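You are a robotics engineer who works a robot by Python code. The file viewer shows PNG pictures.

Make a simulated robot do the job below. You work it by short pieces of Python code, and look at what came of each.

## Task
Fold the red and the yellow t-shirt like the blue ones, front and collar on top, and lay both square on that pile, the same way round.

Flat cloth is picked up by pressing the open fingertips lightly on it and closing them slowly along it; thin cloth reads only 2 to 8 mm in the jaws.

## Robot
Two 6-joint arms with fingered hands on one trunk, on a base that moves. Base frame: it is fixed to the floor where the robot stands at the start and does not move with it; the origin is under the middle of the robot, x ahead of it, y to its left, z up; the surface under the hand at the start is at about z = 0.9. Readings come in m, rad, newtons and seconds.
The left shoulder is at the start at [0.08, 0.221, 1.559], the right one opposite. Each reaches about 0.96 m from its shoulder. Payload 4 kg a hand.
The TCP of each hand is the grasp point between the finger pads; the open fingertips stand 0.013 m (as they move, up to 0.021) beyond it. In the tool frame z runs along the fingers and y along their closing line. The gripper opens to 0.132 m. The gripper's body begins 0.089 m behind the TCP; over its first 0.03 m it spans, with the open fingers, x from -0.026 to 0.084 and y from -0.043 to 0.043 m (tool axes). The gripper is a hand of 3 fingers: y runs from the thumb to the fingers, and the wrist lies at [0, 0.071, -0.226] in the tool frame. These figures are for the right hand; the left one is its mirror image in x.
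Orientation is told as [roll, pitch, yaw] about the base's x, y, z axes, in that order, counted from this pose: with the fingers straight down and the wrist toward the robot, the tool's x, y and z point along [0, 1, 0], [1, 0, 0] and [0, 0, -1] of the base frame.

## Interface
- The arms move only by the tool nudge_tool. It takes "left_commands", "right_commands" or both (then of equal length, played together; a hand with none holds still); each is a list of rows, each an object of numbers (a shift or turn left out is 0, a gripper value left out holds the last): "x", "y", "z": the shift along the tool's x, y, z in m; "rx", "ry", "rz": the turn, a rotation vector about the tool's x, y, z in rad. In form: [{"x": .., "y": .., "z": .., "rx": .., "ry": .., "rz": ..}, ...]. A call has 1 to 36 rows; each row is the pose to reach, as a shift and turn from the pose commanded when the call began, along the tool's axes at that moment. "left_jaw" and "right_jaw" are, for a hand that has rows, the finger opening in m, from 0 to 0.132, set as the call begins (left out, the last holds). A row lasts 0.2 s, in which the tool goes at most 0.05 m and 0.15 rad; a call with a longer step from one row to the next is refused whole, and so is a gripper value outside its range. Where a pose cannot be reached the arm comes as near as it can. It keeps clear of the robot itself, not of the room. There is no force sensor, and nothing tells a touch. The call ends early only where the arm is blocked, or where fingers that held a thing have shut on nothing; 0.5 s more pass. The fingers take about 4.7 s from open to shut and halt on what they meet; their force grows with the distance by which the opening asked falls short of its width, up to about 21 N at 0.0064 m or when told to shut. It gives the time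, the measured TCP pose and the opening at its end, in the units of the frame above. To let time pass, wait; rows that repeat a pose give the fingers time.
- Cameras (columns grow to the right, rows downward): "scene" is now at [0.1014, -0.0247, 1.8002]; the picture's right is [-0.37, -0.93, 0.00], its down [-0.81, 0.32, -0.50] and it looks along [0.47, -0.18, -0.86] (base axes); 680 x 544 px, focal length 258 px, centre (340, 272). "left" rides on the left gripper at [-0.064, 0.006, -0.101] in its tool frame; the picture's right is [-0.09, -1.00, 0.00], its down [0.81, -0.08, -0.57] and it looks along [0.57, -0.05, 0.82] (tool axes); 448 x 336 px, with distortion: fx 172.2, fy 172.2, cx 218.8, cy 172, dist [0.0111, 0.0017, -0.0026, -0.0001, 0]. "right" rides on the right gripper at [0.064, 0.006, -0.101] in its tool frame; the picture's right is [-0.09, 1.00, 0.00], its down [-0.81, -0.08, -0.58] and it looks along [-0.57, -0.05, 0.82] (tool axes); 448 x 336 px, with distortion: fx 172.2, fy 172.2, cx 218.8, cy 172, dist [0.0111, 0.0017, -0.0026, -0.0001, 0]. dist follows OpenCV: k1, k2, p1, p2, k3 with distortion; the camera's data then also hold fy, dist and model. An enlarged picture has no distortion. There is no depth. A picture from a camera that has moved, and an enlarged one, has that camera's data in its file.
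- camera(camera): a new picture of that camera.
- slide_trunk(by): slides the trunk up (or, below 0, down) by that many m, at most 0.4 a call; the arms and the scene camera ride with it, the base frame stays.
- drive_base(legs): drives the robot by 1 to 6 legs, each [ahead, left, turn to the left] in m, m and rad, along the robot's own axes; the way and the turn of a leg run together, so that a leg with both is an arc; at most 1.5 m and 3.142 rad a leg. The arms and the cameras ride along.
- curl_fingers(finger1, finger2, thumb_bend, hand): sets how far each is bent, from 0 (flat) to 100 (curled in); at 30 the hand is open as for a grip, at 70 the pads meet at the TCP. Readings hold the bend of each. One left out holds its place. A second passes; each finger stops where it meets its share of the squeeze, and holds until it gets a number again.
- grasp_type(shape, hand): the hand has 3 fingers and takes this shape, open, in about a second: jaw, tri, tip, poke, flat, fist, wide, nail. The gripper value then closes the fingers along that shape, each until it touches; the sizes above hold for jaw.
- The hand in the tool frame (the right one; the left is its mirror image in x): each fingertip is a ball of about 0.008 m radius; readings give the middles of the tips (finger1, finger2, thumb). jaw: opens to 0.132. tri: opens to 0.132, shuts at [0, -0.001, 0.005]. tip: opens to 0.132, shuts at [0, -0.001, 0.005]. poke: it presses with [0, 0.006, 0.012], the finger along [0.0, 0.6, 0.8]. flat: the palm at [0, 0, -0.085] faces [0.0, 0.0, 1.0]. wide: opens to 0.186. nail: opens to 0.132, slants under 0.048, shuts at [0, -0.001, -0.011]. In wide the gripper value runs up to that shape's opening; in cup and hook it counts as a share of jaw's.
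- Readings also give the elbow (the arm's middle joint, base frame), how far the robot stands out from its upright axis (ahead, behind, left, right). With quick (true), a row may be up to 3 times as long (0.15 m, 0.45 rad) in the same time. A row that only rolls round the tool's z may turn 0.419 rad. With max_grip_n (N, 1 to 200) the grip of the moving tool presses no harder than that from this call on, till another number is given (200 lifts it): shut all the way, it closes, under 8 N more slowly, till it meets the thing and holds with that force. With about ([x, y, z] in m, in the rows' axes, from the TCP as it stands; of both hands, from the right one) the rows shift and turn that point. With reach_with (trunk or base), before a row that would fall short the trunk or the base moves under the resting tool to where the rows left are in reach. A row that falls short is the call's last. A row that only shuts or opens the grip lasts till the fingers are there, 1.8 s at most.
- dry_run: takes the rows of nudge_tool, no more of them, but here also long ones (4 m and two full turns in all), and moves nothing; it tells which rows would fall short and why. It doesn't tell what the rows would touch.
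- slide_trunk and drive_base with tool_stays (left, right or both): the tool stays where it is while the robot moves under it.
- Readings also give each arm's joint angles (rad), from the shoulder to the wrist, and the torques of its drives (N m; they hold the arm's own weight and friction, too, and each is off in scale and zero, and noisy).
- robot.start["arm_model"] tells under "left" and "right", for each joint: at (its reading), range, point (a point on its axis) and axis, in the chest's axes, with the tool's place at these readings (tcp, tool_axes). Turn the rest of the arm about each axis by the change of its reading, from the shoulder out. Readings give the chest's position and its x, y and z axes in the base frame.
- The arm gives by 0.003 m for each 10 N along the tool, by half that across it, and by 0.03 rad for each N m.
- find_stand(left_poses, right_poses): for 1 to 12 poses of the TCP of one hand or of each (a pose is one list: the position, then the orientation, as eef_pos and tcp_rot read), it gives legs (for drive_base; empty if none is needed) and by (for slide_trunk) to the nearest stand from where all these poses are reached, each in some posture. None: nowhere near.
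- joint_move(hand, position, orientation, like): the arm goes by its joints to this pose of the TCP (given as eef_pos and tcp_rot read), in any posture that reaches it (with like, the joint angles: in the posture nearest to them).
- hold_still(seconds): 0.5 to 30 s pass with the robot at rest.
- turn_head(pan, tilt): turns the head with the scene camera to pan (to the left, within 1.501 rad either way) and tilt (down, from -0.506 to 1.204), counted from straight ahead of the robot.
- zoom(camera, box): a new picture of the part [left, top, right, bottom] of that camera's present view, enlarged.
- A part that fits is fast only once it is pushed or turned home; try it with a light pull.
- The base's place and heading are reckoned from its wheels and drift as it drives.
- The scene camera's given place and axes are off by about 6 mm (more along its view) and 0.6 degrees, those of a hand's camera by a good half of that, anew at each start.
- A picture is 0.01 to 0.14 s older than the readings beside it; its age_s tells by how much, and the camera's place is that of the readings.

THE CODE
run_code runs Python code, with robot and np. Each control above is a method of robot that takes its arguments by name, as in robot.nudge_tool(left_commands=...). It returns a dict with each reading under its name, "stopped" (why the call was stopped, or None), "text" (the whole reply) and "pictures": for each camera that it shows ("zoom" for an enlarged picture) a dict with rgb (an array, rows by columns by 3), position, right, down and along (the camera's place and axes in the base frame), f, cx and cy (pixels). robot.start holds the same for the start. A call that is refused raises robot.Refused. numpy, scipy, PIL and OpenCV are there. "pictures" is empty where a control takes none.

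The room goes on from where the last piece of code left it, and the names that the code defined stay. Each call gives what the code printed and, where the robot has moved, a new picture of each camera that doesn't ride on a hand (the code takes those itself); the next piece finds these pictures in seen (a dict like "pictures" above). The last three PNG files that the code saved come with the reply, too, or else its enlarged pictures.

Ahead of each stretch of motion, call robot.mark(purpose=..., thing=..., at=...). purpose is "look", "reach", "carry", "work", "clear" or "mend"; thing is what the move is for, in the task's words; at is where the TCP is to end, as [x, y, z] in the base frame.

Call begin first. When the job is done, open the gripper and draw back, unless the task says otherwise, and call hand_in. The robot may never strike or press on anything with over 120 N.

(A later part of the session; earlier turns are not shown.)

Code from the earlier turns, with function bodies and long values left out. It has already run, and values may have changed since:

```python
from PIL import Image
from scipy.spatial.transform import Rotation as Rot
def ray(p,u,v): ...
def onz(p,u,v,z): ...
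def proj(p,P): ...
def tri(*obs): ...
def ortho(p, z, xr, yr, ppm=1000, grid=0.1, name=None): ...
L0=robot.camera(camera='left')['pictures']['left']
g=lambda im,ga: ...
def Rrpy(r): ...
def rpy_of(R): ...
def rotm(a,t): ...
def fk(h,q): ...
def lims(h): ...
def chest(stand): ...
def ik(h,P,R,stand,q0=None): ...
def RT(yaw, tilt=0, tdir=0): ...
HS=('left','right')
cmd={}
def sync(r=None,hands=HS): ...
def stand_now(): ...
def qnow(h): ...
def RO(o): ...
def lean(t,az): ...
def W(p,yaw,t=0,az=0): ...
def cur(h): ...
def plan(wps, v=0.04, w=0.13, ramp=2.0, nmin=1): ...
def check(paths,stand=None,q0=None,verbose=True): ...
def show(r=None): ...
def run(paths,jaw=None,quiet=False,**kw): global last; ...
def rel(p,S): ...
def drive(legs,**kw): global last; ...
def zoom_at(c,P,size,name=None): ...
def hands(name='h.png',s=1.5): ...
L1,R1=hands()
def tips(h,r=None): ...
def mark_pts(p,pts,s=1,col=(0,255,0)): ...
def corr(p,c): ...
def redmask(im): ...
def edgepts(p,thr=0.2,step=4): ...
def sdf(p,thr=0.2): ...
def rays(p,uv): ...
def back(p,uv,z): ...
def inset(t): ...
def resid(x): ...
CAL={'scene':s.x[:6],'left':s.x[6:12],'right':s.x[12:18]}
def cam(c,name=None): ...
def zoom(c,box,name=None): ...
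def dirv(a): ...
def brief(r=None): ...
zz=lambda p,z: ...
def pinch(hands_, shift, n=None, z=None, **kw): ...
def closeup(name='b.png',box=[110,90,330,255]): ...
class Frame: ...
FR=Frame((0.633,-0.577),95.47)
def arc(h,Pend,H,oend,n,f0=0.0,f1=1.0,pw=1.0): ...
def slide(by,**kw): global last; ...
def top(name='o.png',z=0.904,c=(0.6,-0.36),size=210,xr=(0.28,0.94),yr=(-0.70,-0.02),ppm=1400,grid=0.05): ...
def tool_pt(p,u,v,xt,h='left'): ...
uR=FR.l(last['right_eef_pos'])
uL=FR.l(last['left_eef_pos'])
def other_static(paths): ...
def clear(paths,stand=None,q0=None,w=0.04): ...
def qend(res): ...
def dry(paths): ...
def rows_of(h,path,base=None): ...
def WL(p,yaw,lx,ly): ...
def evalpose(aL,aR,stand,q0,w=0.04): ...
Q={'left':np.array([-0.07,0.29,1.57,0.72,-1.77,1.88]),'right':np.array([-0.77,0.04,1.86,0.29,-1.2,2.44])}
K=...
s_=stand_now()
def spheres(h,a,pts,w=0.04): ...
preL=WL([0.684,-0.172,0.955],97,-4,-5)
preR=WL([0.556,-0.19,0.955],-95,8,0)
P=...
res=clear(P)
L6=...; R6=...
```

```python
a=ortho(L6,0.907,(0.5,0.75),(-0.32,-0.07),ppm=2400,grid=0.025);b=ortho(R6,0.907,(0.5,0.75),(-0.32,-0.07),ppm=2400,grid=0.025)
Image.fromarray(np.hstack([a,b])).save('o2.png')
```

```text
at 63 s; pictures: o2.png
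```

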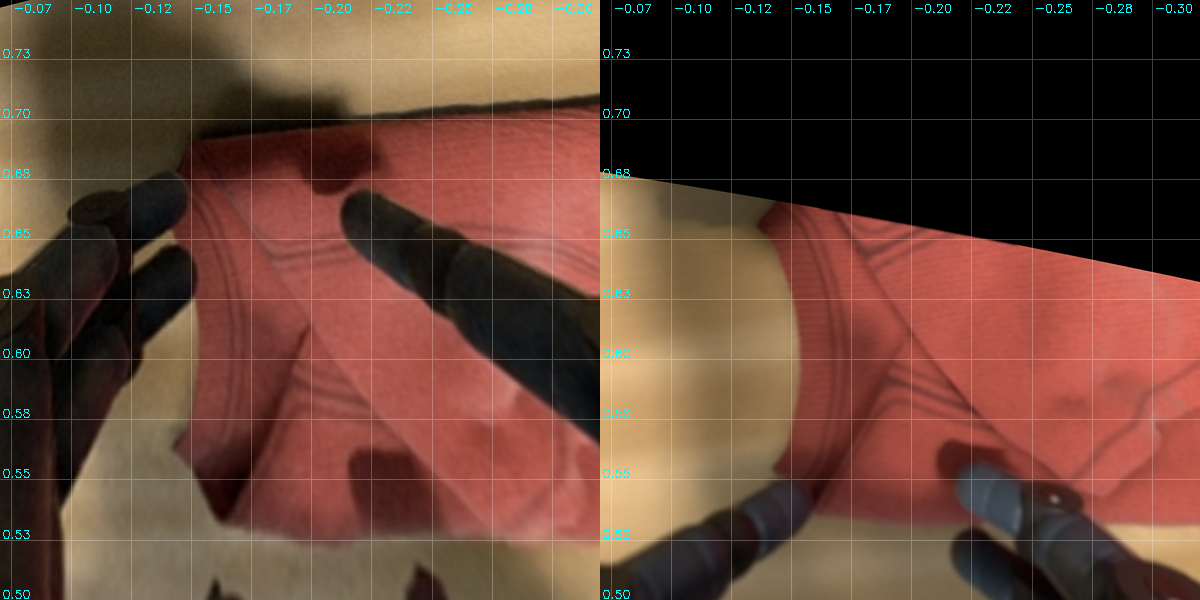

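```python
aL=WL([0.679,-0.165,0.9145],95,-4,-5);aR=WL([0.556,-0.167,0.9135],-93,6,-6)
up=lambda a,d:a+np.array([0,0,d,0,0,0])
P=plan({'left':[up(aL,0.018),aL],'right':[up(aR,0.018),aR]},v=0.015)
clear(P)
if dry(P):
    run(P);brief();closeup('a.png')
    pinch(HS,{'left':-0.019*dirv(95),'right':-0.019*dirv(87)});brief();closeup();hands()
```

```text
left n 6 maxerr 0.0000 at 5 min margin 0.24 q end [-0.02  0.27  1.44  0.79 -1.71  1.73] elbow zmin 1.13
right n 6 maxerr 0.0000 at 5 min margin 0.54 q end [-0.79  0.15  1.63  0.29 -1.24  2.44] elbow zmin 1.11
arm gap 0.013 row 5 [22, 20] wall gap 0.116 lowest 0.899
every row is in reach
left [ 0.6796 -0.163   0.9167] err [0.0006 0.002  0.0022] [ 0.006 -0.002 -0.003] w 0.0444 q [-0.021, 0.257, 0.0, 1.456, 0.785, -1.714, 1.733] tq [-0.1, 9.91, 0.96, 4.61, 0.17, 0.4, -0.01]
right [ 0.5564 -0.1649  0.9172] err [0.0004 0.0021 0.0037] [ 0.012 -0.003  0.002] w 0.0442 q [-0.791, 0.138, 0.0, 1.644, 0.291, -1.234, 2.44] tq [-0.4, 7.51, -0.64, 3.49, 0.05, -0.1, -0.01]
t 64.3 stopped None base [0.1521, -0.3341, 0.091] chest [0.1537, -0.3331, 1.4785]
left z 0.9167 cmd 0.9145 w 0.0444 tips [[-0.0123, 0.0286, 0.0036], [0.0127, 0.0289, 0.0055], [0.0008, -0.0308, 0.004]] tq [-0.1, 9.91, 0.96, 4.61, 0.17, 0.4, -0.01]
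right z 0.9172 cmd 0.9135 w 0.0442 tips [[0.0119, 0.0295, 0.0042], [-0.012, 0.0304, 0.0049], [0.0002, -0.0298, 0.0038]] tq [-0.4, 7.51, -0.64, 3.49, 0.05, -0.1, -0.01]
left [ 0.6814 -0.1831  0.9172] err [0.0007 0.0008 0.0027] [ 0.001 -0.    -0.001] w 0.0029 q [-0.059, 0.258, 0.0, 1.454, 0.789, -1.686, 1.763] tq [0.83, 9.61, 1.06, 5.42, -0.16, 0.39, -0.07]
right [ 0.5559 -0.1849  0.9168] err [0.0009 0.0011 0.0033] [ 0.003 -0.002  0.001] w 0.0034 q [-0.764, 0.101, 0.0, 1.691, 0.298, -1.257, 2.419] tq [-1.63, 7.72, -0.65, 4.16, 0.31, 0.31, 0.06]
t 66.9 stopped None base [0.1521, -0.3342, 0.091] chest [0.1541, -0.3336, 1.4782]
left z 0.9172 cmd 0.9145 w 0.0029 tips [[-0.0119, 0.0197, 0.0038], [0.0122, 0.0109, 0.0055], [-0.0002, -0.0011, 0.0025]] tq [0.83, 9.61, 1.06, 5.42, -0.16, 0.39, -0.07]
right z 0.9168 cmd 0.9135 w 0.0034 tips [[0.0126, 0.0072, 0.0057], [-0.0116, 0.0081, 0.0047], [-0.0004, -0.0094, 0.0034]] tq [-1.63, 7.72, -0.65, 4.16, 0.31, 0.31, 0.06]
at 67 s; pictures: scene, a.png, b.png, h.png
```

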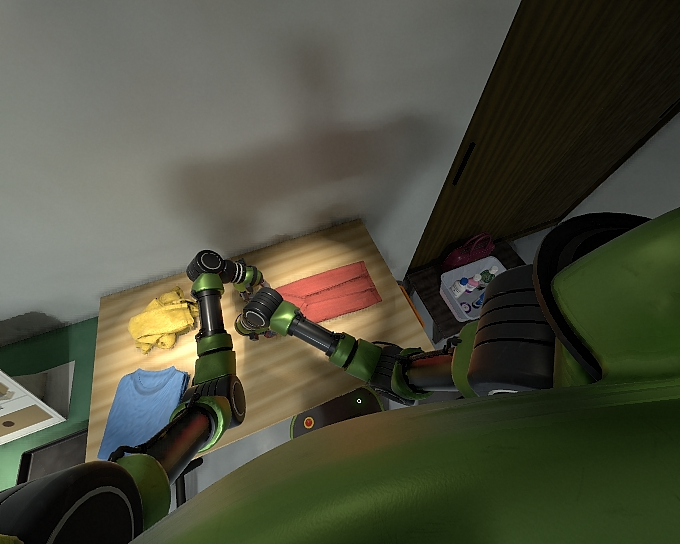

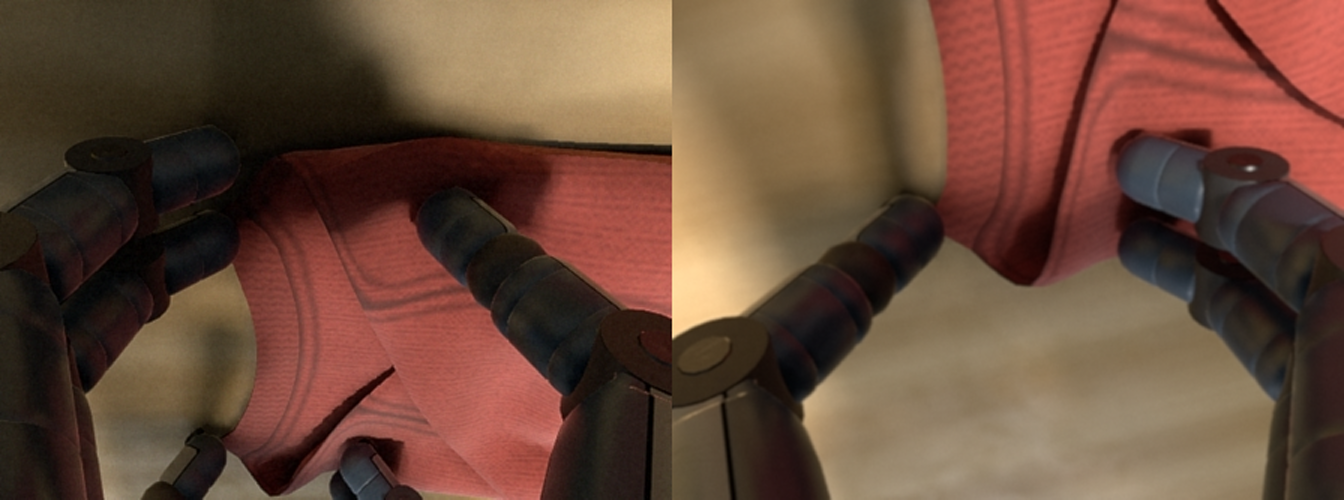

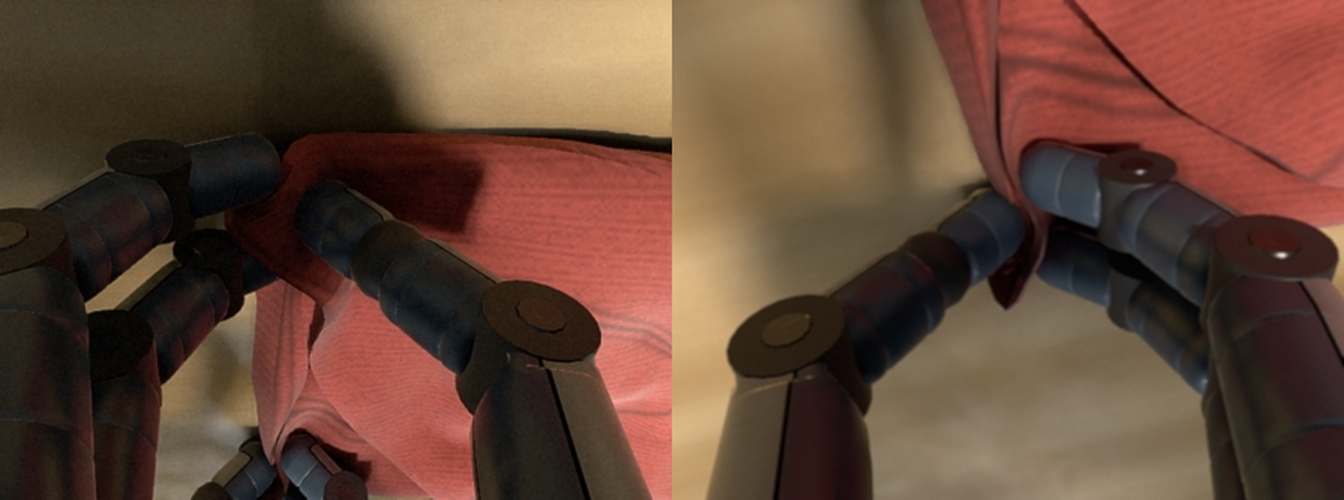

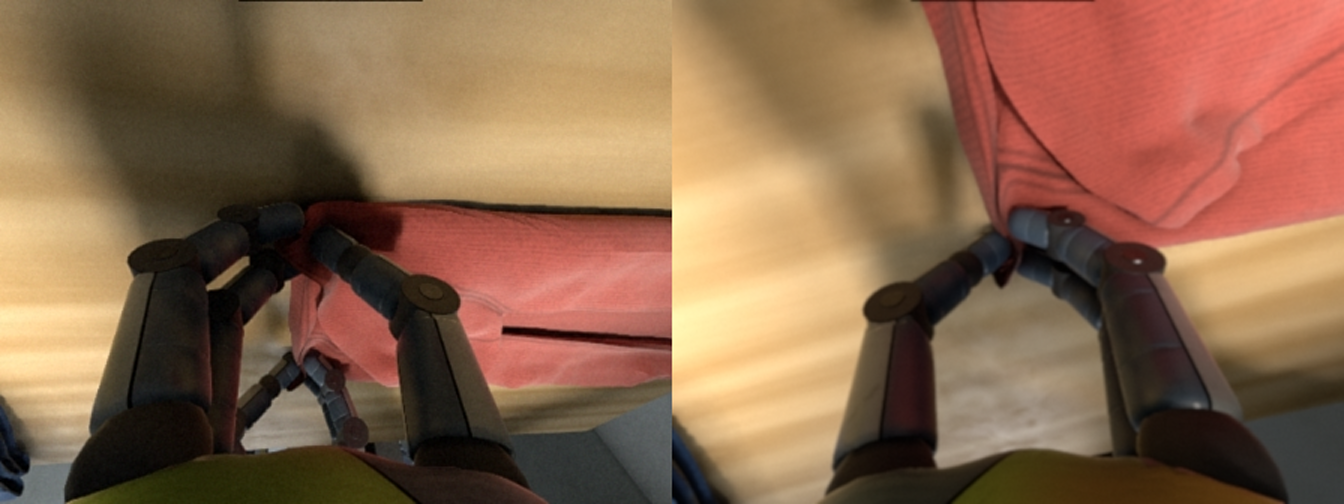

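```python
show()
eL_=np.array([0.7035,-0.512,0.940]);eR_=np.array([0.578,-0.524,0.940])
robot.mark(purpose='work',thing='red t-shirt, fold in half',at=eL_.tolist())
P={'left':arc('left',eL_,0.125,[95,15,30],22),'right':arc('right',eR_,0.125,[-93,26,30],22)}
clear(P,w=0.005)
if dry(P):
    run(P);brief();T=top();closeup();hands()
```

```text
left [ 0.6814 -0.1831  0.9172] err [0.0007 0.0008 0.0027] [ 0.001 -0.    -0.001] w 0.0029 q [-0.059, 0.258, 0.0, 1.454, 0.789, -1.686, 1.763] tq [0.83, 9.61, 1.06, 5.42, -0.16, 0.39, -0.07]
right [ 0.5559 -0.1849  0.9168] err [0.0009 0.0011 0.0033] [ 0.003 -0.002  0.001] w 0.0034 q [-0.764, 0.101, 0.0, 1.691, 0.298, -1.257, 2.419] tq [-1.63, 7.72, -0.65, 4.16, 0.31, 0.31, 0.06]
t 66.9 stopped None base [0.1521, -0.3342, 0.091] chest [0.1541, -0.3336, 1.4782]
left n 22 maxerr 0.0000 at 15 min margin 0.23 q end [-0.91  0.76  0.72 -0.09 -1.15  2.39] elbow zmin 1.13
right n 22 maxerr 0.0000 at 6 min margin 0.18 q end [ 0.64 -0.27  1.88  1.3  -1.83  1.12] elbow zmin 1.10
arm gap 0.013 row 4 [10, 18] wall gap 0.120 lowest 0.911
every row is in reach
left [ 0.7039 -0.5123  0.9394] err [ 0.0004 -0.0003 -0.0006] [-0.001  0.005  0.004] w 0.0 q [-0.908, 0.749, 0.0, 0.737, -0.093, -1.154, 2.402] tq [1.6, 20.28, 1.27, 6.81, -0.57, 0.5, -0.25]
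right [ 0.5791 -0.5254  0.9397] err [ 0.0011 -0.0014 -0.0003] [0.004 0.001 0.002] w 0.0024 q [0.646, -0.274, 0.0, 1.871, 1.302, -1.836, 1.107] tq [-1.78, 3.15, -0.74, 6.78, 0.93, -0.29, 0.13]
t 72.0 stopped None base [0.1521, -0.3342, 0.091] chest [0.1556, -0.3359, 1.4783]
left z 0.9394 cmd 0.9400 w 0.0 tips [[-0.0116, 0.0179, 0.0029], [0.0127, 0.0117, 0.008], [-0.0004, 0.0034, 0.0018]] tq [1.6, 20.28, 1.27, 6.81, -0.57, 0.5, -0.25]
right z 0.9397 cmd 0.9400 w 0.0024 tips [[0.0119, 0.0063, 0.0045], [-0.0116, 0.0081, 0.0047], [-0.0004, -0.0094, 0.0034]] tq [-1.78, 3.15, -0.74, 6.78, 0.93, -0.29, 0.13]
at 73 s; pictures: scene, o.png, b.png, h.png
```

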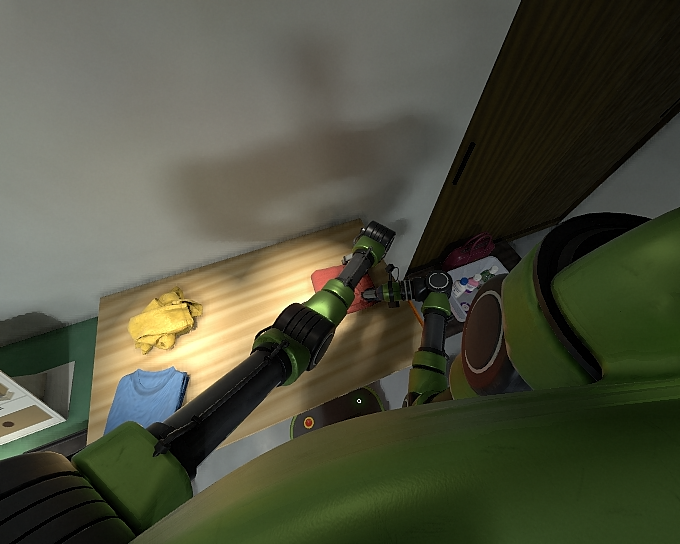

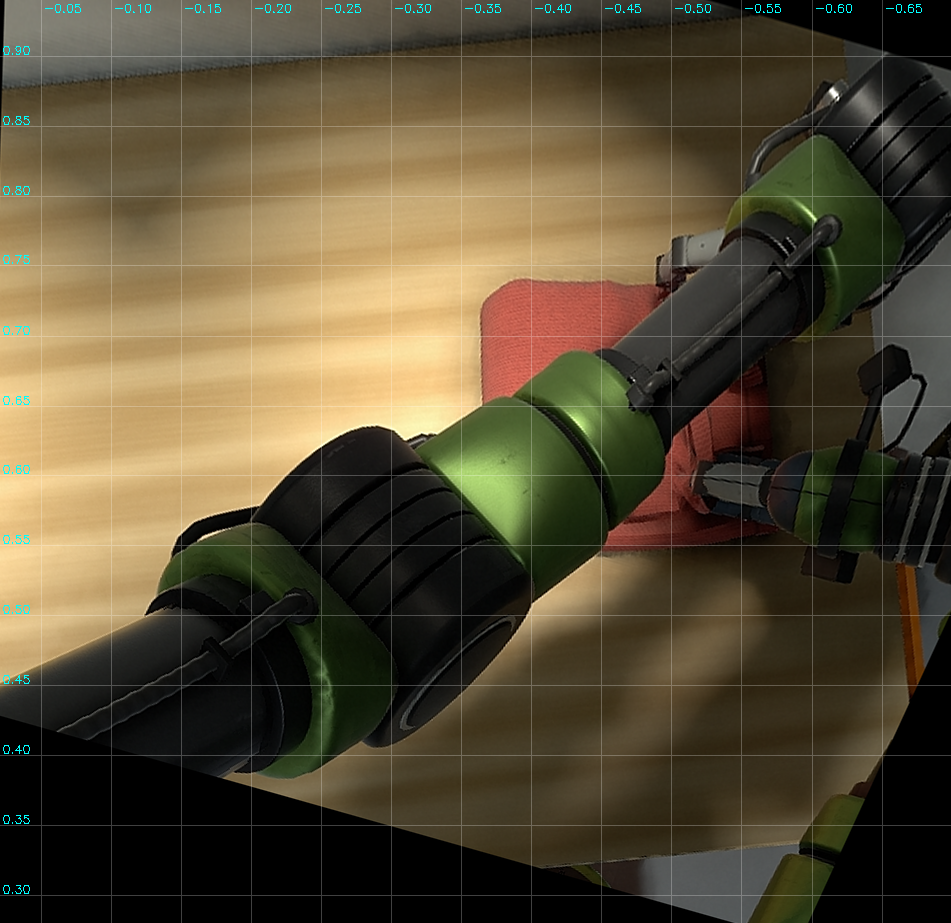

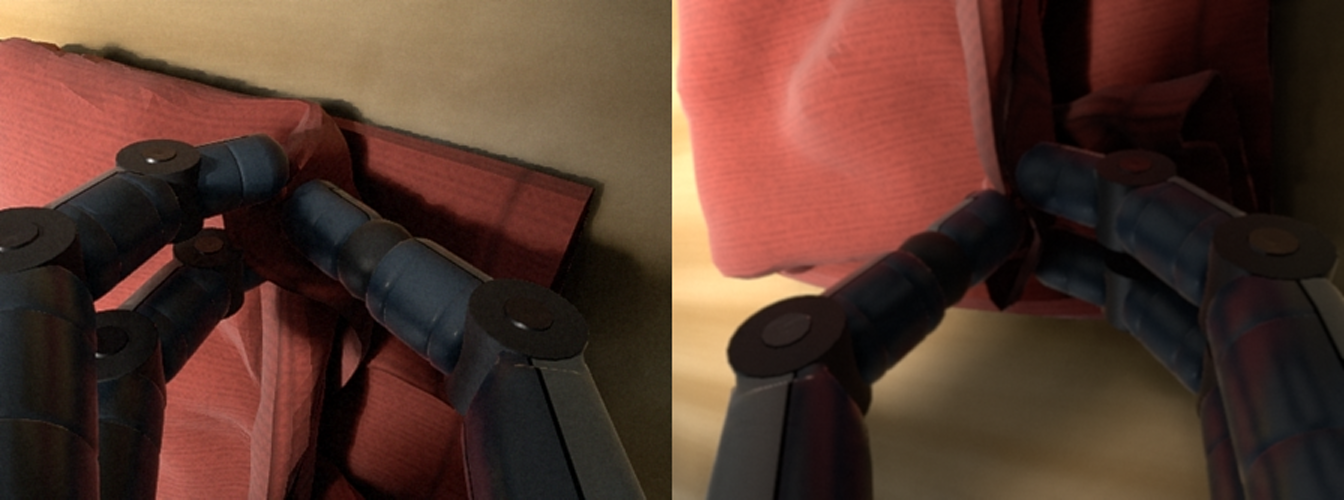

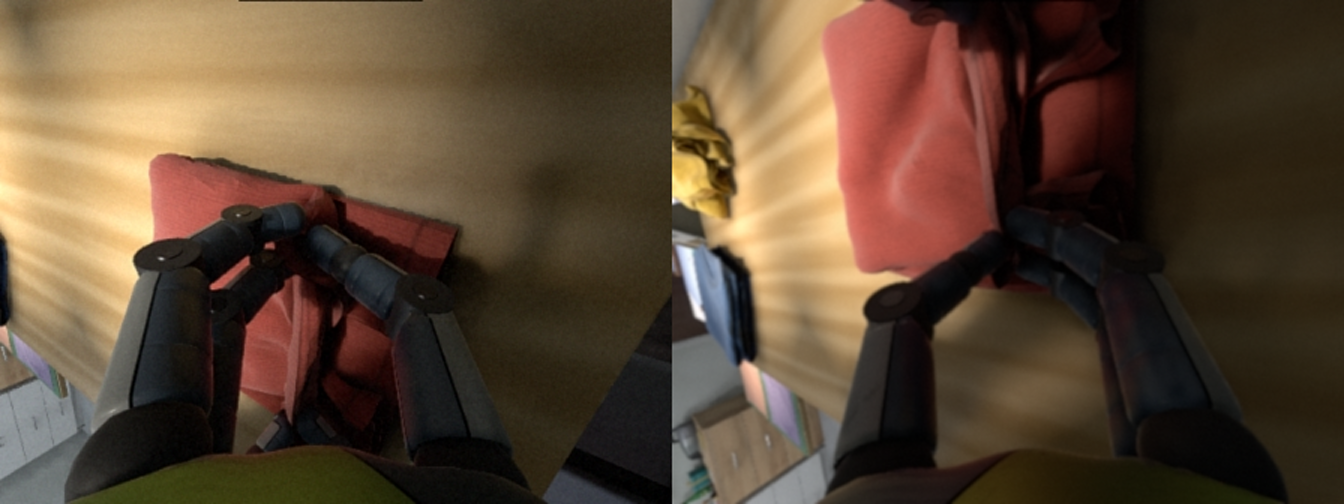

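```python
robot.mark(purpose='clear',thing='red t-shirt',at=[0.705,-0.54,0.946])
P=plan({'left':[WL([0.705,-0.536,0.945],95,10,14)],'right':[WL([0.58,-0.548,0.945],-93,21,14)]},nmin=9,ramp=0.5)
clear(P,w=0.05)
run(P,jaw=0.05);closeup();L7,R7=hands()
```

```text
left n 9 maxerr 0.0000 at 1 min margin 0.62 q end [-0.83  0.69  0.9   0.21 -1.12  2.29] elbow zmin 1.21
right n 9 maxerr 0.0000 at 0 min margin 0.19 q end [ 0.54 -0.28  2.03  1.03 -1.77  1.25] elbow zmin 1.11
arm gap 0.016 row 0 [18, 20] wall gap 0.158 lowest 0.909
left [ 0.7051 -0.5353  0.9452] err [0.0001 0.0007 0.0002] [ 0.003 -0.     0.   ] w 0.0499 q [-0.84, 0.674, 0.0, 0.916, 0.201, -1.129, 2.297] tq [0.56, 18.84, 0.88, 6.78, -0.09, 0.48, 0.15]
right [ 0.5807 -0.5478  0.9447] err [ 0.0007  0.0002 -0.0003] [0.004 0.    0.003] w 0.0497 q [0.548, -0.281, 0.0, 2.033, 1.037, -1.777, 1.241] tq [-1.42, 4.02, -0.87, 6.97, 0.97, 0.17, -0.01]
t 75.9 stopped None base [0.1521, -0.3341, 0.091] chest [0.1557, -0.3356, 1.4782]
at 76 s; pictures: scene, b.png, h.png
```

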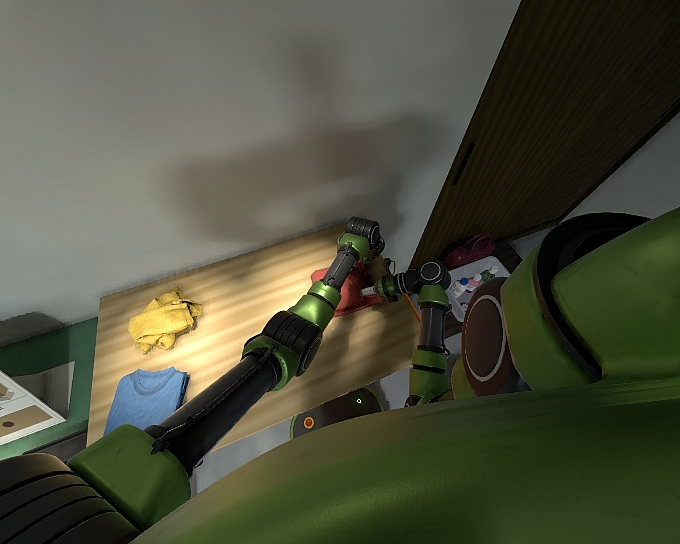

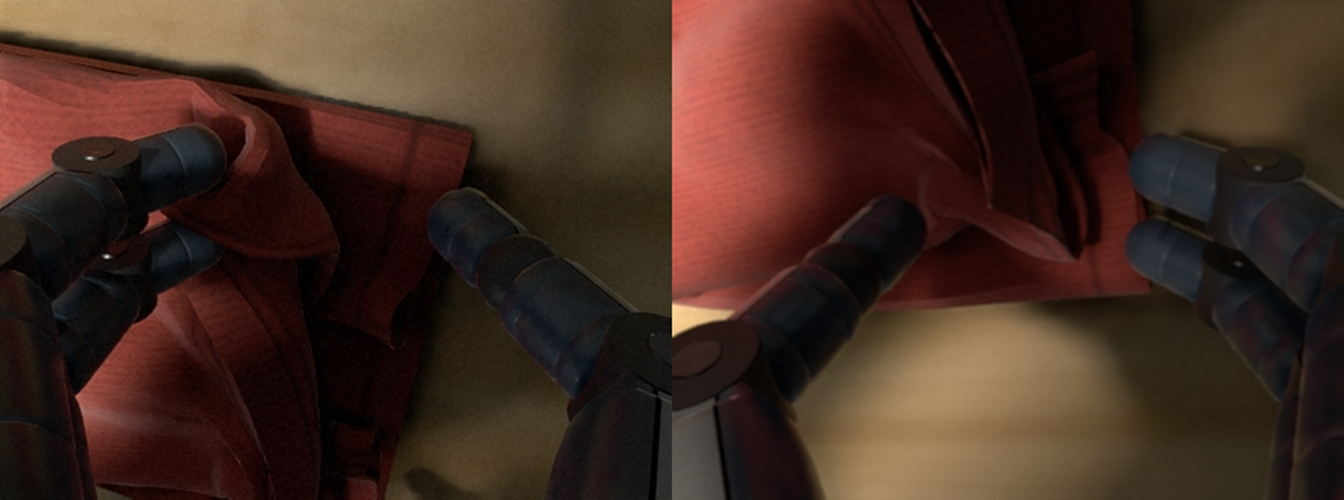

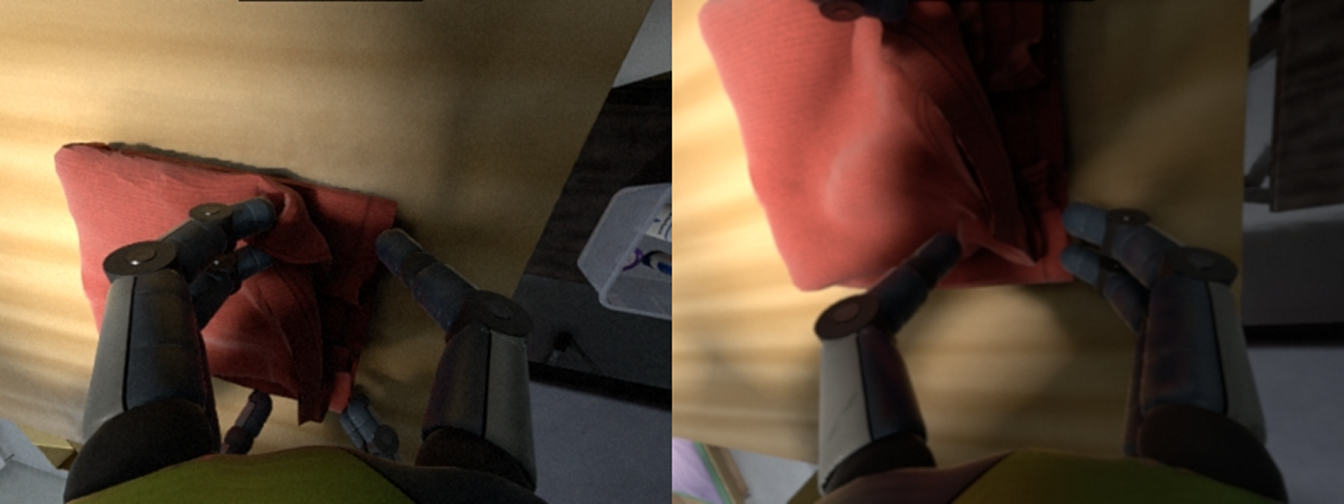

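```python
robot.mark(purpose='work',thing='red t-shirt, smooth the shoulders',at=[0.708,-0.59,0.94])
P=plan({'left':[WL([0.707,-0.562,0.939],95,8,2),WL([0.709,-0.59,0.938],95,8,-4),WL([0.71,-0.585,0.975],95,8,-4)],
        'right':[WL([0.58,-0.572,0.94],-93,17,2),WL([0.581,-0.598,0.94],-93,16,-4),WL([0.578,-0.59,0.975],-93,16,-4)]},v=0.018)
clear(P,w=0.05)
if dry(P):
    run(P);T=top();closeup();L7,R7=hands()
```

```text
left n 8 maxerr 0.0000 at 1 min margin 0.73 q end [-0.79  0.67  0.98  0.52 -1.03  2.18] elbow zmin 1.21
right n 8 maxerr 0.0000 at 5 min margin 0.17 q end [ 0.44 -0.24  2.2   0.72 -1.83  1.41] elbow zmin 1.11
arm gap 0.013 row 3 [22, 20] wall gap 0.150 lowest 0.921
every row is in reach
left [ 0.7104 -0.5845  0.9746] err [ 0.0004  0.0005 -0.0004] [ 0.002 -0.001  0.   ] w 0.0502 q [-0.794, 0.651, 0.0, 1.002, 0.513, -1.033, 2.19] tq [-0.01, 19.98, 1.22, 7.43, 0.2, 0.51, 0.06]
right [ 0.5789 -0.5898  0.9743] err [ 0.0009  0.0002 -0.0007] [0.    0.002 0.003] w 0.0497 q [0.445, -0.25, 0.0, 2.196, 0.721, -1.831, 1.396] tq [-1.81, 5.57, -0.74, 7.42, 0.74, 0.22, 0.05]
t 78.0 stopped None base [0.1521, -0.3341, 0.091] chest [0.1558, -0.3356, 1.4782]
at 78 s; pictures: scene, o.png, b.png, h.png
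```

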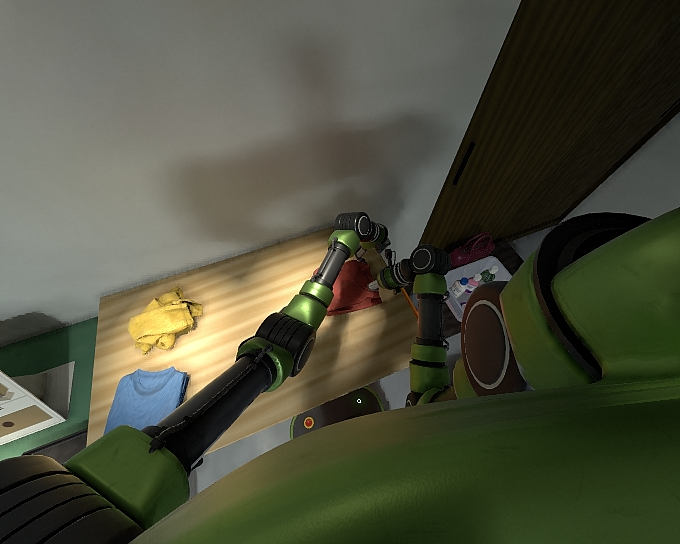

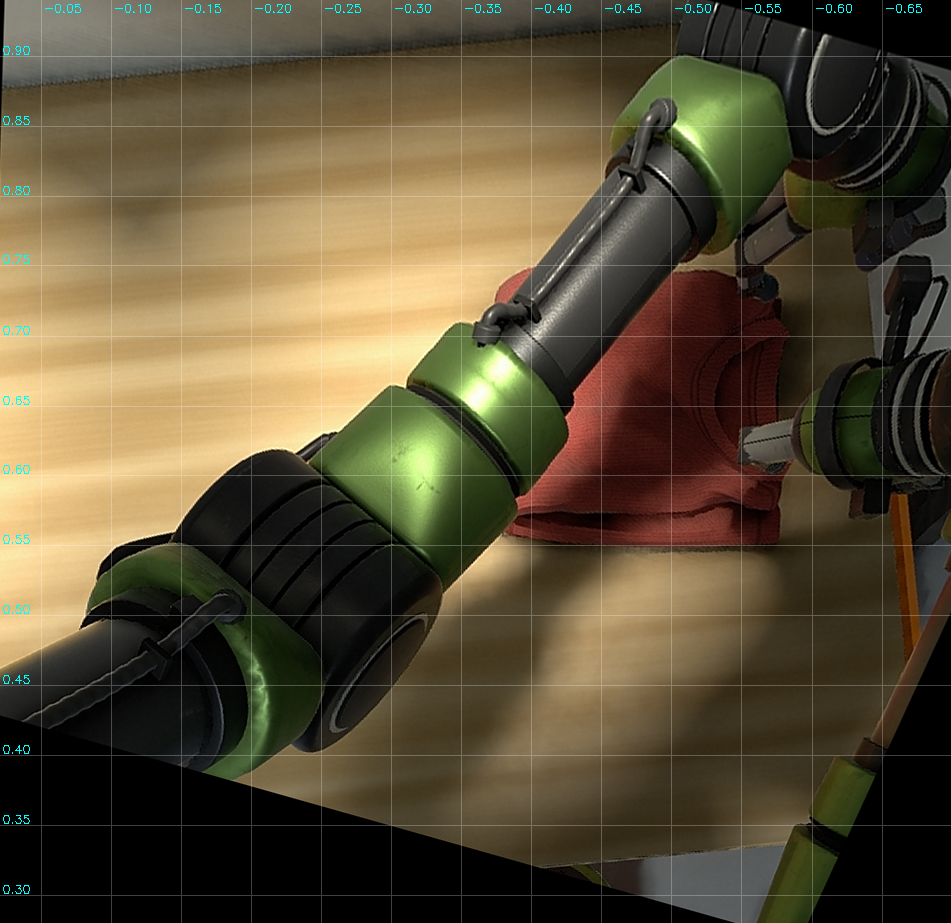

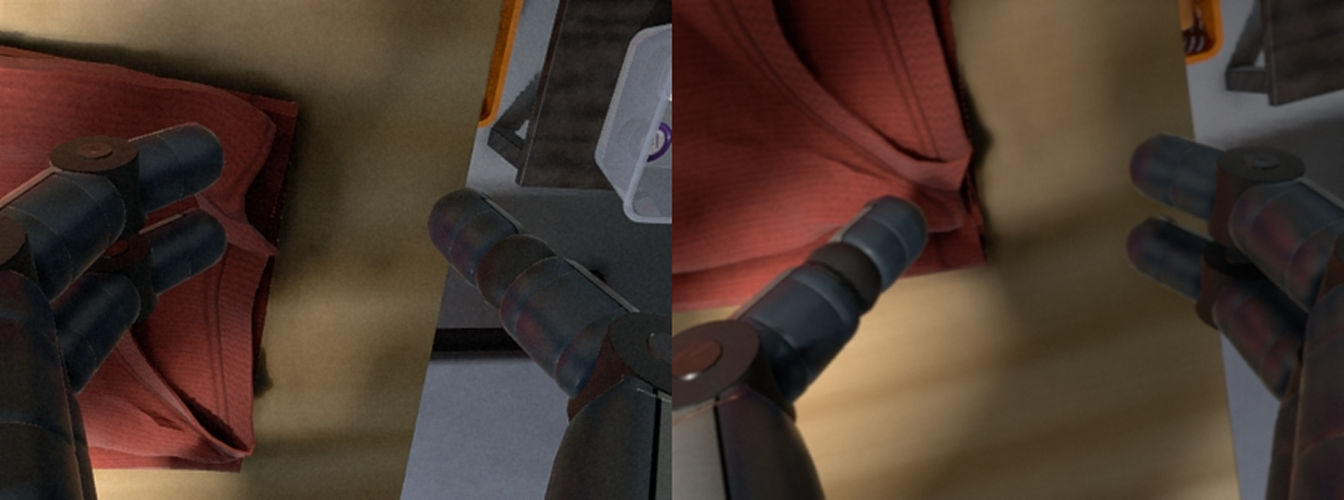

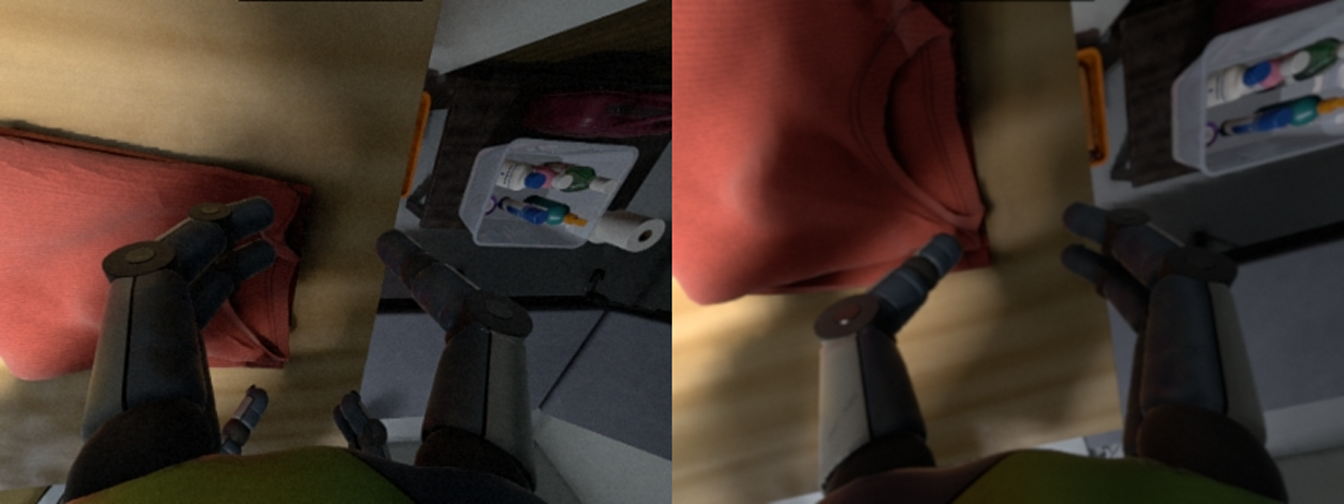

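```python
def gam(p,ga=0.7): return dict(p,rgb=g(p['rgb'],ga))
a=ortho(gam(L7),0.912,(0.5,0.78),(-0.63,-0.35),ppm=2200,grid=0.02);b=ortho(gam(R7),0.912,(0.5,0.78),(-0.63,-0.35),ppm=2200,grid=0.02)
Image.fromarray(np.hstack([a,b])).save('o2.png')
Zq=zoom_at('scene',[0.64,-0.5,0.915],80);Image.fromarray(g(Zq['rgb'],0.7)).save('a.png')
ortho(gam(Zq),0.912,(0.5,0.78),(-0.63,-0.35),ppm=2200,grid=0.02,name='o.png');
```

```text
at 78 s; pictures: o2.png, a.png, o.png
```

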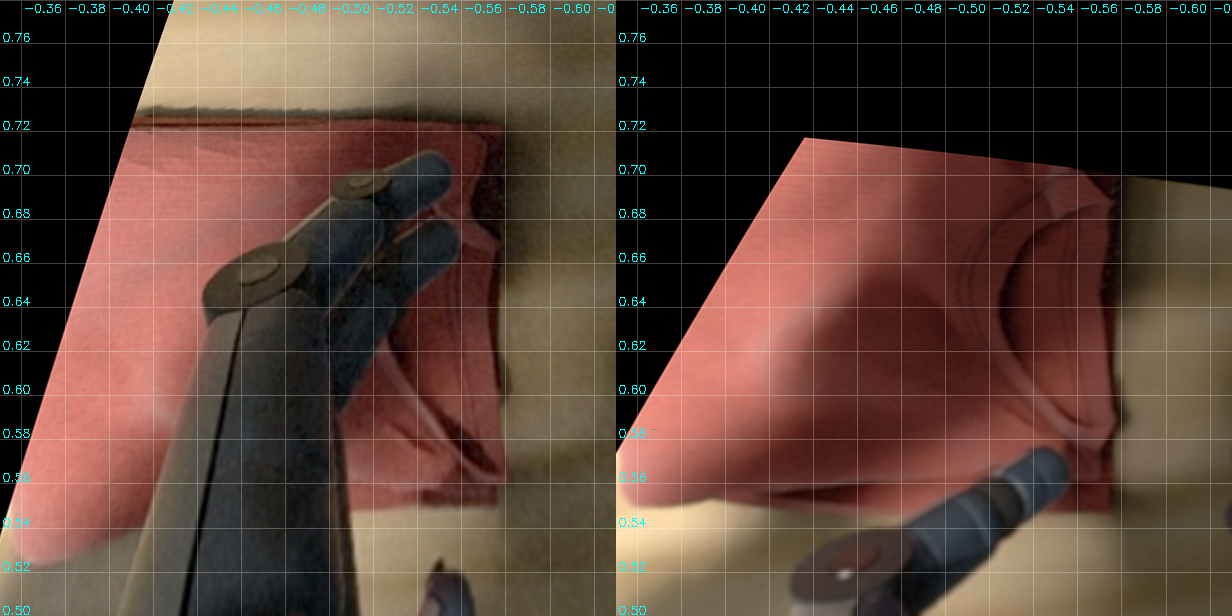

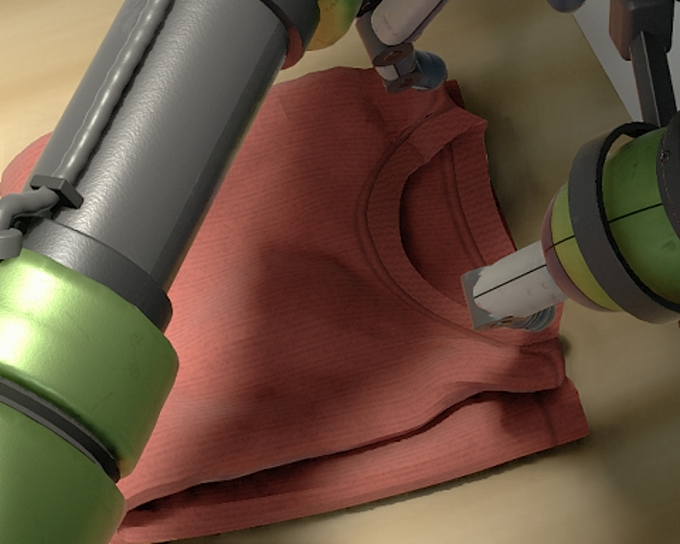

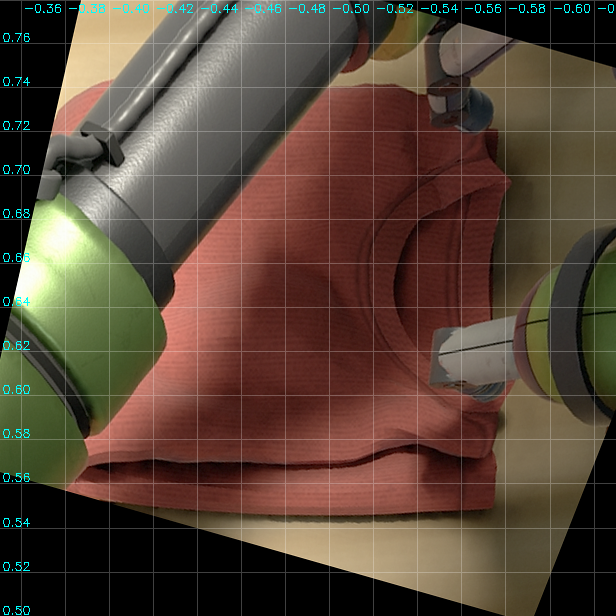

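```python
def scoop_path(Ci,yaw,outer,w0,dz,wend=0.008,press=0.003,xlean=(0,0),n=None,ztab=0.901):
    # Ci: xy of the inner digit; outer: 'thumb' or 'fingers'; dz: height of the inner digit over the outer
    az=yaw if outer=='fingers' else yaw+180
    n=n or int(np.ceil((w0-wend)/0.028/0.2));out=[]
    for w in np.r_[w0,np.linspace(w0,wend,n+1)[1:],wend,wend]:
        D=w+0.016;t=np.degrees(np.arcsin(min(0.7,dz/D)));l=np.array(lean(t,az+180))+xlean
        o=np.r_[yaw,l];R_=RO(o)
        mid=np.array([Ci[0],Ci[1],ztab+0.008+dz/2])+dirv(az)*D/2*np.cos(np.radians(t))
        out.append(np.r_[mid-0.0045*R_[:,2]-[0,0,press],o])
    return np.array(out)
SL=scoop_path((0.701,-0.524),88,'thumb',0.054,0.0105,xlean=(7,0));SR=scoop_path((0.584,-0.525),-108,'fingers',0.054,0.0105,xlean=(7,-2))
print(SL[[0,-1]],SR[[0,-1]])
Pdown=plan({'left':[up(SL[0],0.03),SL[0]],'right':[up(SR[0],0.03),SR[0]]},v=0.016)
res=clear(Pdown,w=0.054);res2=clear({'left':SL[1:],'right':SR[1:]},q0=qend(res),w=0.02)
dry({h:np.vstack([Pdown[h],S_[1:]]) for h,S_ in (('left',SL),('right',SR))})
Q=qend(res2)
def pair(c,ang,half,oL,oR):
    # c: middle between the hands, ang: collar direction
    d=dirv(ang+90)*half;return np.r_[np.array(c)+d,oL],np.r_[np.array(c)-d,oR]
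s_=stand_now()
for st,keys in [(s_,[pair([0.64,-0.45,1.05],-88,0.06,[90,18,10],[-105,28,10]),pair([0.65,-0.33,1.13],-55,0.06,[120,30,5],[-85,42,8]),pair([0.65,-0.2,1.14],-12,0.06,[150,30,0],[-60,45,15])]),
    ((-0.05,-0.02,0.09,1.578),[pair([0.36,0.175,1.13],-12,0.06,[155,30,0],[-60,45,20]),pair([0.42,0.16,1.03],-12,0.06,[155,20,0],[-55,30,15]),pair([0.48,0.148,0.95],-12,0.06,[158,0,0],[-50,5,8])]),
    ((-0.10,-0.02,0.09,1.578),[pair([0.36,0.175,1.13],-12,0.06,[155,30,0],[-60,45,20]),pair([0.42,0.16,1.03],-12,0.06,[155,20,0],[-55,30,15]),pair([0.48,0.148,0.95],-12,0.06,[158,0,0],[-50,5,8])]),
    ((-0.10,-0.02,0.09,1.478),[pair([0.36,0.175,1.13],-12,0.06,[155,30,0],[-60,45,20]),pair([0.42,0.16,1.03],-12,0.06,[155,20,0],[-55,30,15]),pair([0.48,0.148,0.95],-12,0.06,[158,0,0],[-50,5,8])])]:
    print(np.round(st,3))
    for a,b in keys: print('  ',a[:3],evalpose(a,b,st,Q,0.01))
```

```text
[[ 0.6992 -0.5593  0.9157 88.      7.3011  8.6217]
 [ 0.7    -0.5367  0.9153 88.      7.9054 25.9287]] [[   0.5726   -0.5584    0.9157 -108.        9.6659    6.2047]
 [   0.5795   -0.537     0.9153 -108.       15.0173   22.6747]]
left n 7 maxerr 0.0000 at 1 min margin 0.63 q end [-0.82  0.77  0.67  0.4  -1.03  2.08] elbow zmin 1.21
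right n 7 maxerr 0.0000 at 6 min margin 0.18 q end [ 0.46 -0.26  2.01  0.86 -1.63  1.58] elbow zmin 1.11
arm gap 0.007 row 6 [22, 20] wall gap 0.151 lowest 0.897
left n 11 maxerr 0.0067 at 8 min margin 0.18 q end [-0.88  1.    0.21  0.13 -0.95  2.21] elbow zmin 1.23
right n 11 maxerr 0.0000 at 8 min margin 0.33 q end [ 0.58 -0.25  1.88  1.16 -1.68  1.45] elbow zmin 1.11
arm gap 0.006 row 5 [22, 20] wall gap 0.159 lowest 0.894
left hand would fall short: row 16 (row 16: the arm is stretched; short by 0.001 m and 0.052 rad; the last pose is in reach with the trunk moved by -0.05 m; with reach_with the robot looks for a place from which the rows are in reach)
[ 0.152 -0.334  0.091  1.478]
   [ 0.7    -0.4479  1.05  ] gap 0.015 [18, 20] L e0.000 m0.52 R e0.000 m0.15
   [ 0.6991 -0.2956  1.13  ] gap 0.029 [18, 20] L e0.000 m0.41 R e0.000 m0.04
   [ 0.6625 -0.1413  1.14  ] gap 0.061 [18, 20] L e0.281 m0.00 R e0.000 m0.25
[-0.05  -0.02   0.09   1.578]
   [0.3725 0.2337 1.13  ] gap 0.072 [18, 20] L e0.268 m0.00 R e0.000 m0.41
   [0.4325 0.2187 1.03  ] gap 0.057 [18, 20] L e0.207 m0.00 R e0.000 m0.76
   [0.4925 0.2067 0.95  ] gap 0.039 [18, 20] L e0.107 m0.00 R e0.000 m0.48
[-0.1   -0.02   0.09   1.578]
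   [0.3725 0.2337 1.13  ] gap 0.072 [18, 20] L e0.253 m0.00 R e0.000 m0.49
   [0.4325 0.2187 1.03  ] gap 0.057 [18, 20] L e0.184 m0.00 R e0.000 m0.74
   [0.4925 0.2067 0.95  ] gap 0.039 [18, 20] L e0.000 m0.43 R e0.000 m0.52
[-0.1   -0.02   0.09   1.478]
   [0.3725 0.2337 1.13  ] gap 0.072 [18, 20] L e0.291 m0.00 R e0.000 m0.28
   [0.4325 0.2187 1.03  ] gap 0.057 [18, 20] L e0.000 m0.47 R e0.000 m0.51
   [0.4925 0.2067 0.95  ] gap 0.039 [18, 20] L e0.000 m0.32 R e0.000 m0.28
at 78 s; pictures: scene
```

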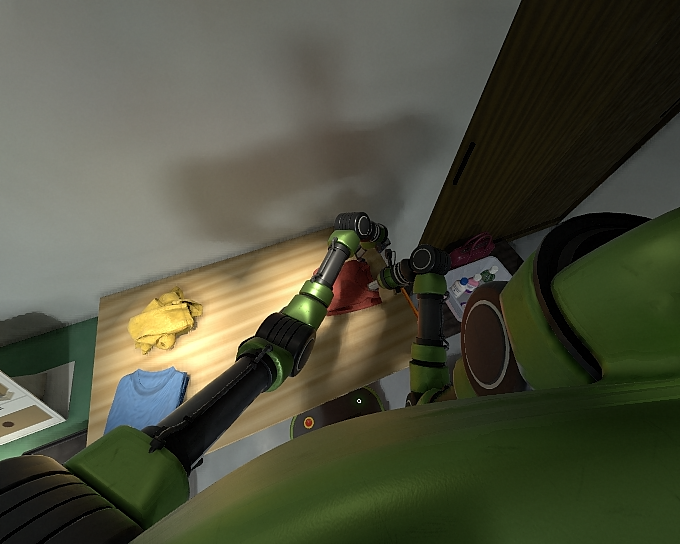

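```python
SL=scoop_path((0.703,-0.524),90,'thumb',0.054,0.0105,xlean=(5,0));SR=scoop_path((0.584,-0.525),-112,'fingers',0.054,0.0105,xlean=(6,-2))
st=(s_[0],s_[1],s_[2],1.445)
res2=clear({'left':SL,'right':SR},stand=st,w=0.02)
Q={'left':np.array([-0.1,0.0,1.8,0.3,-1.2,2.5]),'right':np.array([-0.7,0.0,1.8,0.3,-1.6,1.8])}
lay=[pair([0.36,0.175,1.13],-12,0.06,[155,30,0],[-60,45,20]),pair([0.42,0.16,1.03],-12,0.06,[155,20,0],[-55,30,15]),pair([0.48,0.148,0.95],-12,0.06,[160,0,0],[-45,0,5])]
for st,keys in [(st,[pair([0.64,-0.47,1.02],-88,0.06,[90,18,10],[-110,28,10])]),
    ((s_[0],s_[1],s_[2],1.58),[pair([0.64,-0.47,1.155],-88,0.06,[90,18,10],[-110,28,10]),pair([0.62,-0.33,1.15],-55,0.06,[120,30,5],[-85,42,8]),pair([0.60,-0.16,1.14],-12,0.06,[150,30,0],[-60,45,15])]),
    ((-0.05,-0.02,0.09,1.58),lay),((-0.08,-0.05,0.09,1.58),lay)]:
    print(np.round(st,3))
    for a,b in keys: print('  ',a[:3],evalpose(a,b,st,Q,0.01))
# what lies behind the robot, from the hand cameras
a=zoom('left',[150,200,448,336]);b=zoom('right',[150,200,448,336])
a=ortho(gam(L6,0.6),0.0,(-1.2,0.4),(-1.2,0.8),ppm=330,grid=0.2);b=ortho(gam(R6,0.6),0.0,(-1.2,0.4),(-1.2,0.8),ppm=330,grid=0.2)
Image.fromarray(np.hstack([a,b])).save('o2.png')
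a=ortho(gam(corr(L1,CAL['left']),0.6),0.0,(-1.2,0.4),(-1.2,0.8),ppm=330,grid=0.2);b=ortho(gam(corr(L0,CAL['left']),0.6),0.0,(-1.2,0.4),(-1.2,0.8),ppm=330,grid=0.2)
Image.fromarray(np.hstack([a,b])).save('o.png')
```

```text
left n 12 maxerr 0.0019 at 9 min margin 0.18 q end [-0.87  1.05  0.21  0.14 -1.03  2.26] elbow zmin 1.20
right n 12 maxerr 0.0000 at 9 min margin 0.35 q end [ 0.58 -0.27  1.99  1.17 -1.66  1.58] elbow zmin 1.07
arm gap 0.017 row 5 [22, 20] wall gap 0.151 lowest 0.894
[ 0.152 -0.334  0.091  1.445]
   [ 0.7    -0.4679  1.02  ] gap 0.018 [18, 20] L e0.000 m0.53 R e0.000 m0.14
[ 0.152 -0.334  0.091  1.58 ]
   [ 0.7    -0.4679  1.155 ] gap 0.018 [18, 20] L e0.000 m0.53 R e0.000 m0.14
   [ 0.6691 -0.2956  1.15  ] gap 0.029 [18, 20] L e0.000 m0.47 R e0.000 m0.17
   [ 0.6125 -0.1013  1.14  ] gap 0.061 [18, 20] L e0.000 m0.27 R e0.000 m0.41
[-0.05 -0.02  0.09  1.58]
   [0.3725 0.2337 1.13  ] gap 0.072 [18, 20] L e0.000 m0.22 R e0.000 m0.41
   [0.4325 0.2187 1.03  ] gap 0.057 [18, 20] L e0.000 m0.60 R e0.000 m0.77
   [0.4925 0.2067 0.95  ] gap 0.032 [18, 20] L e0.000 m0.37 R e0.000 m0.39
[-0.08 -0.05  0.09  1.58]
   [0.3725 0.2337 1.13  ] gap 0.072 [18, 20] L e0.000 m0.30 R e0.000 m0.51
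   [0.4325 0.2187 1.03  ] gap 0.057 [18, 20] L e0.000 m0.68 R e0.000 m0.79
   [0.4925 0.2067 0.95  ] gap 0.032 [18, 20] L e0.000 m0.45 R e0.000 m0.50
at 78 s; pictures: o2.png, o.png
```

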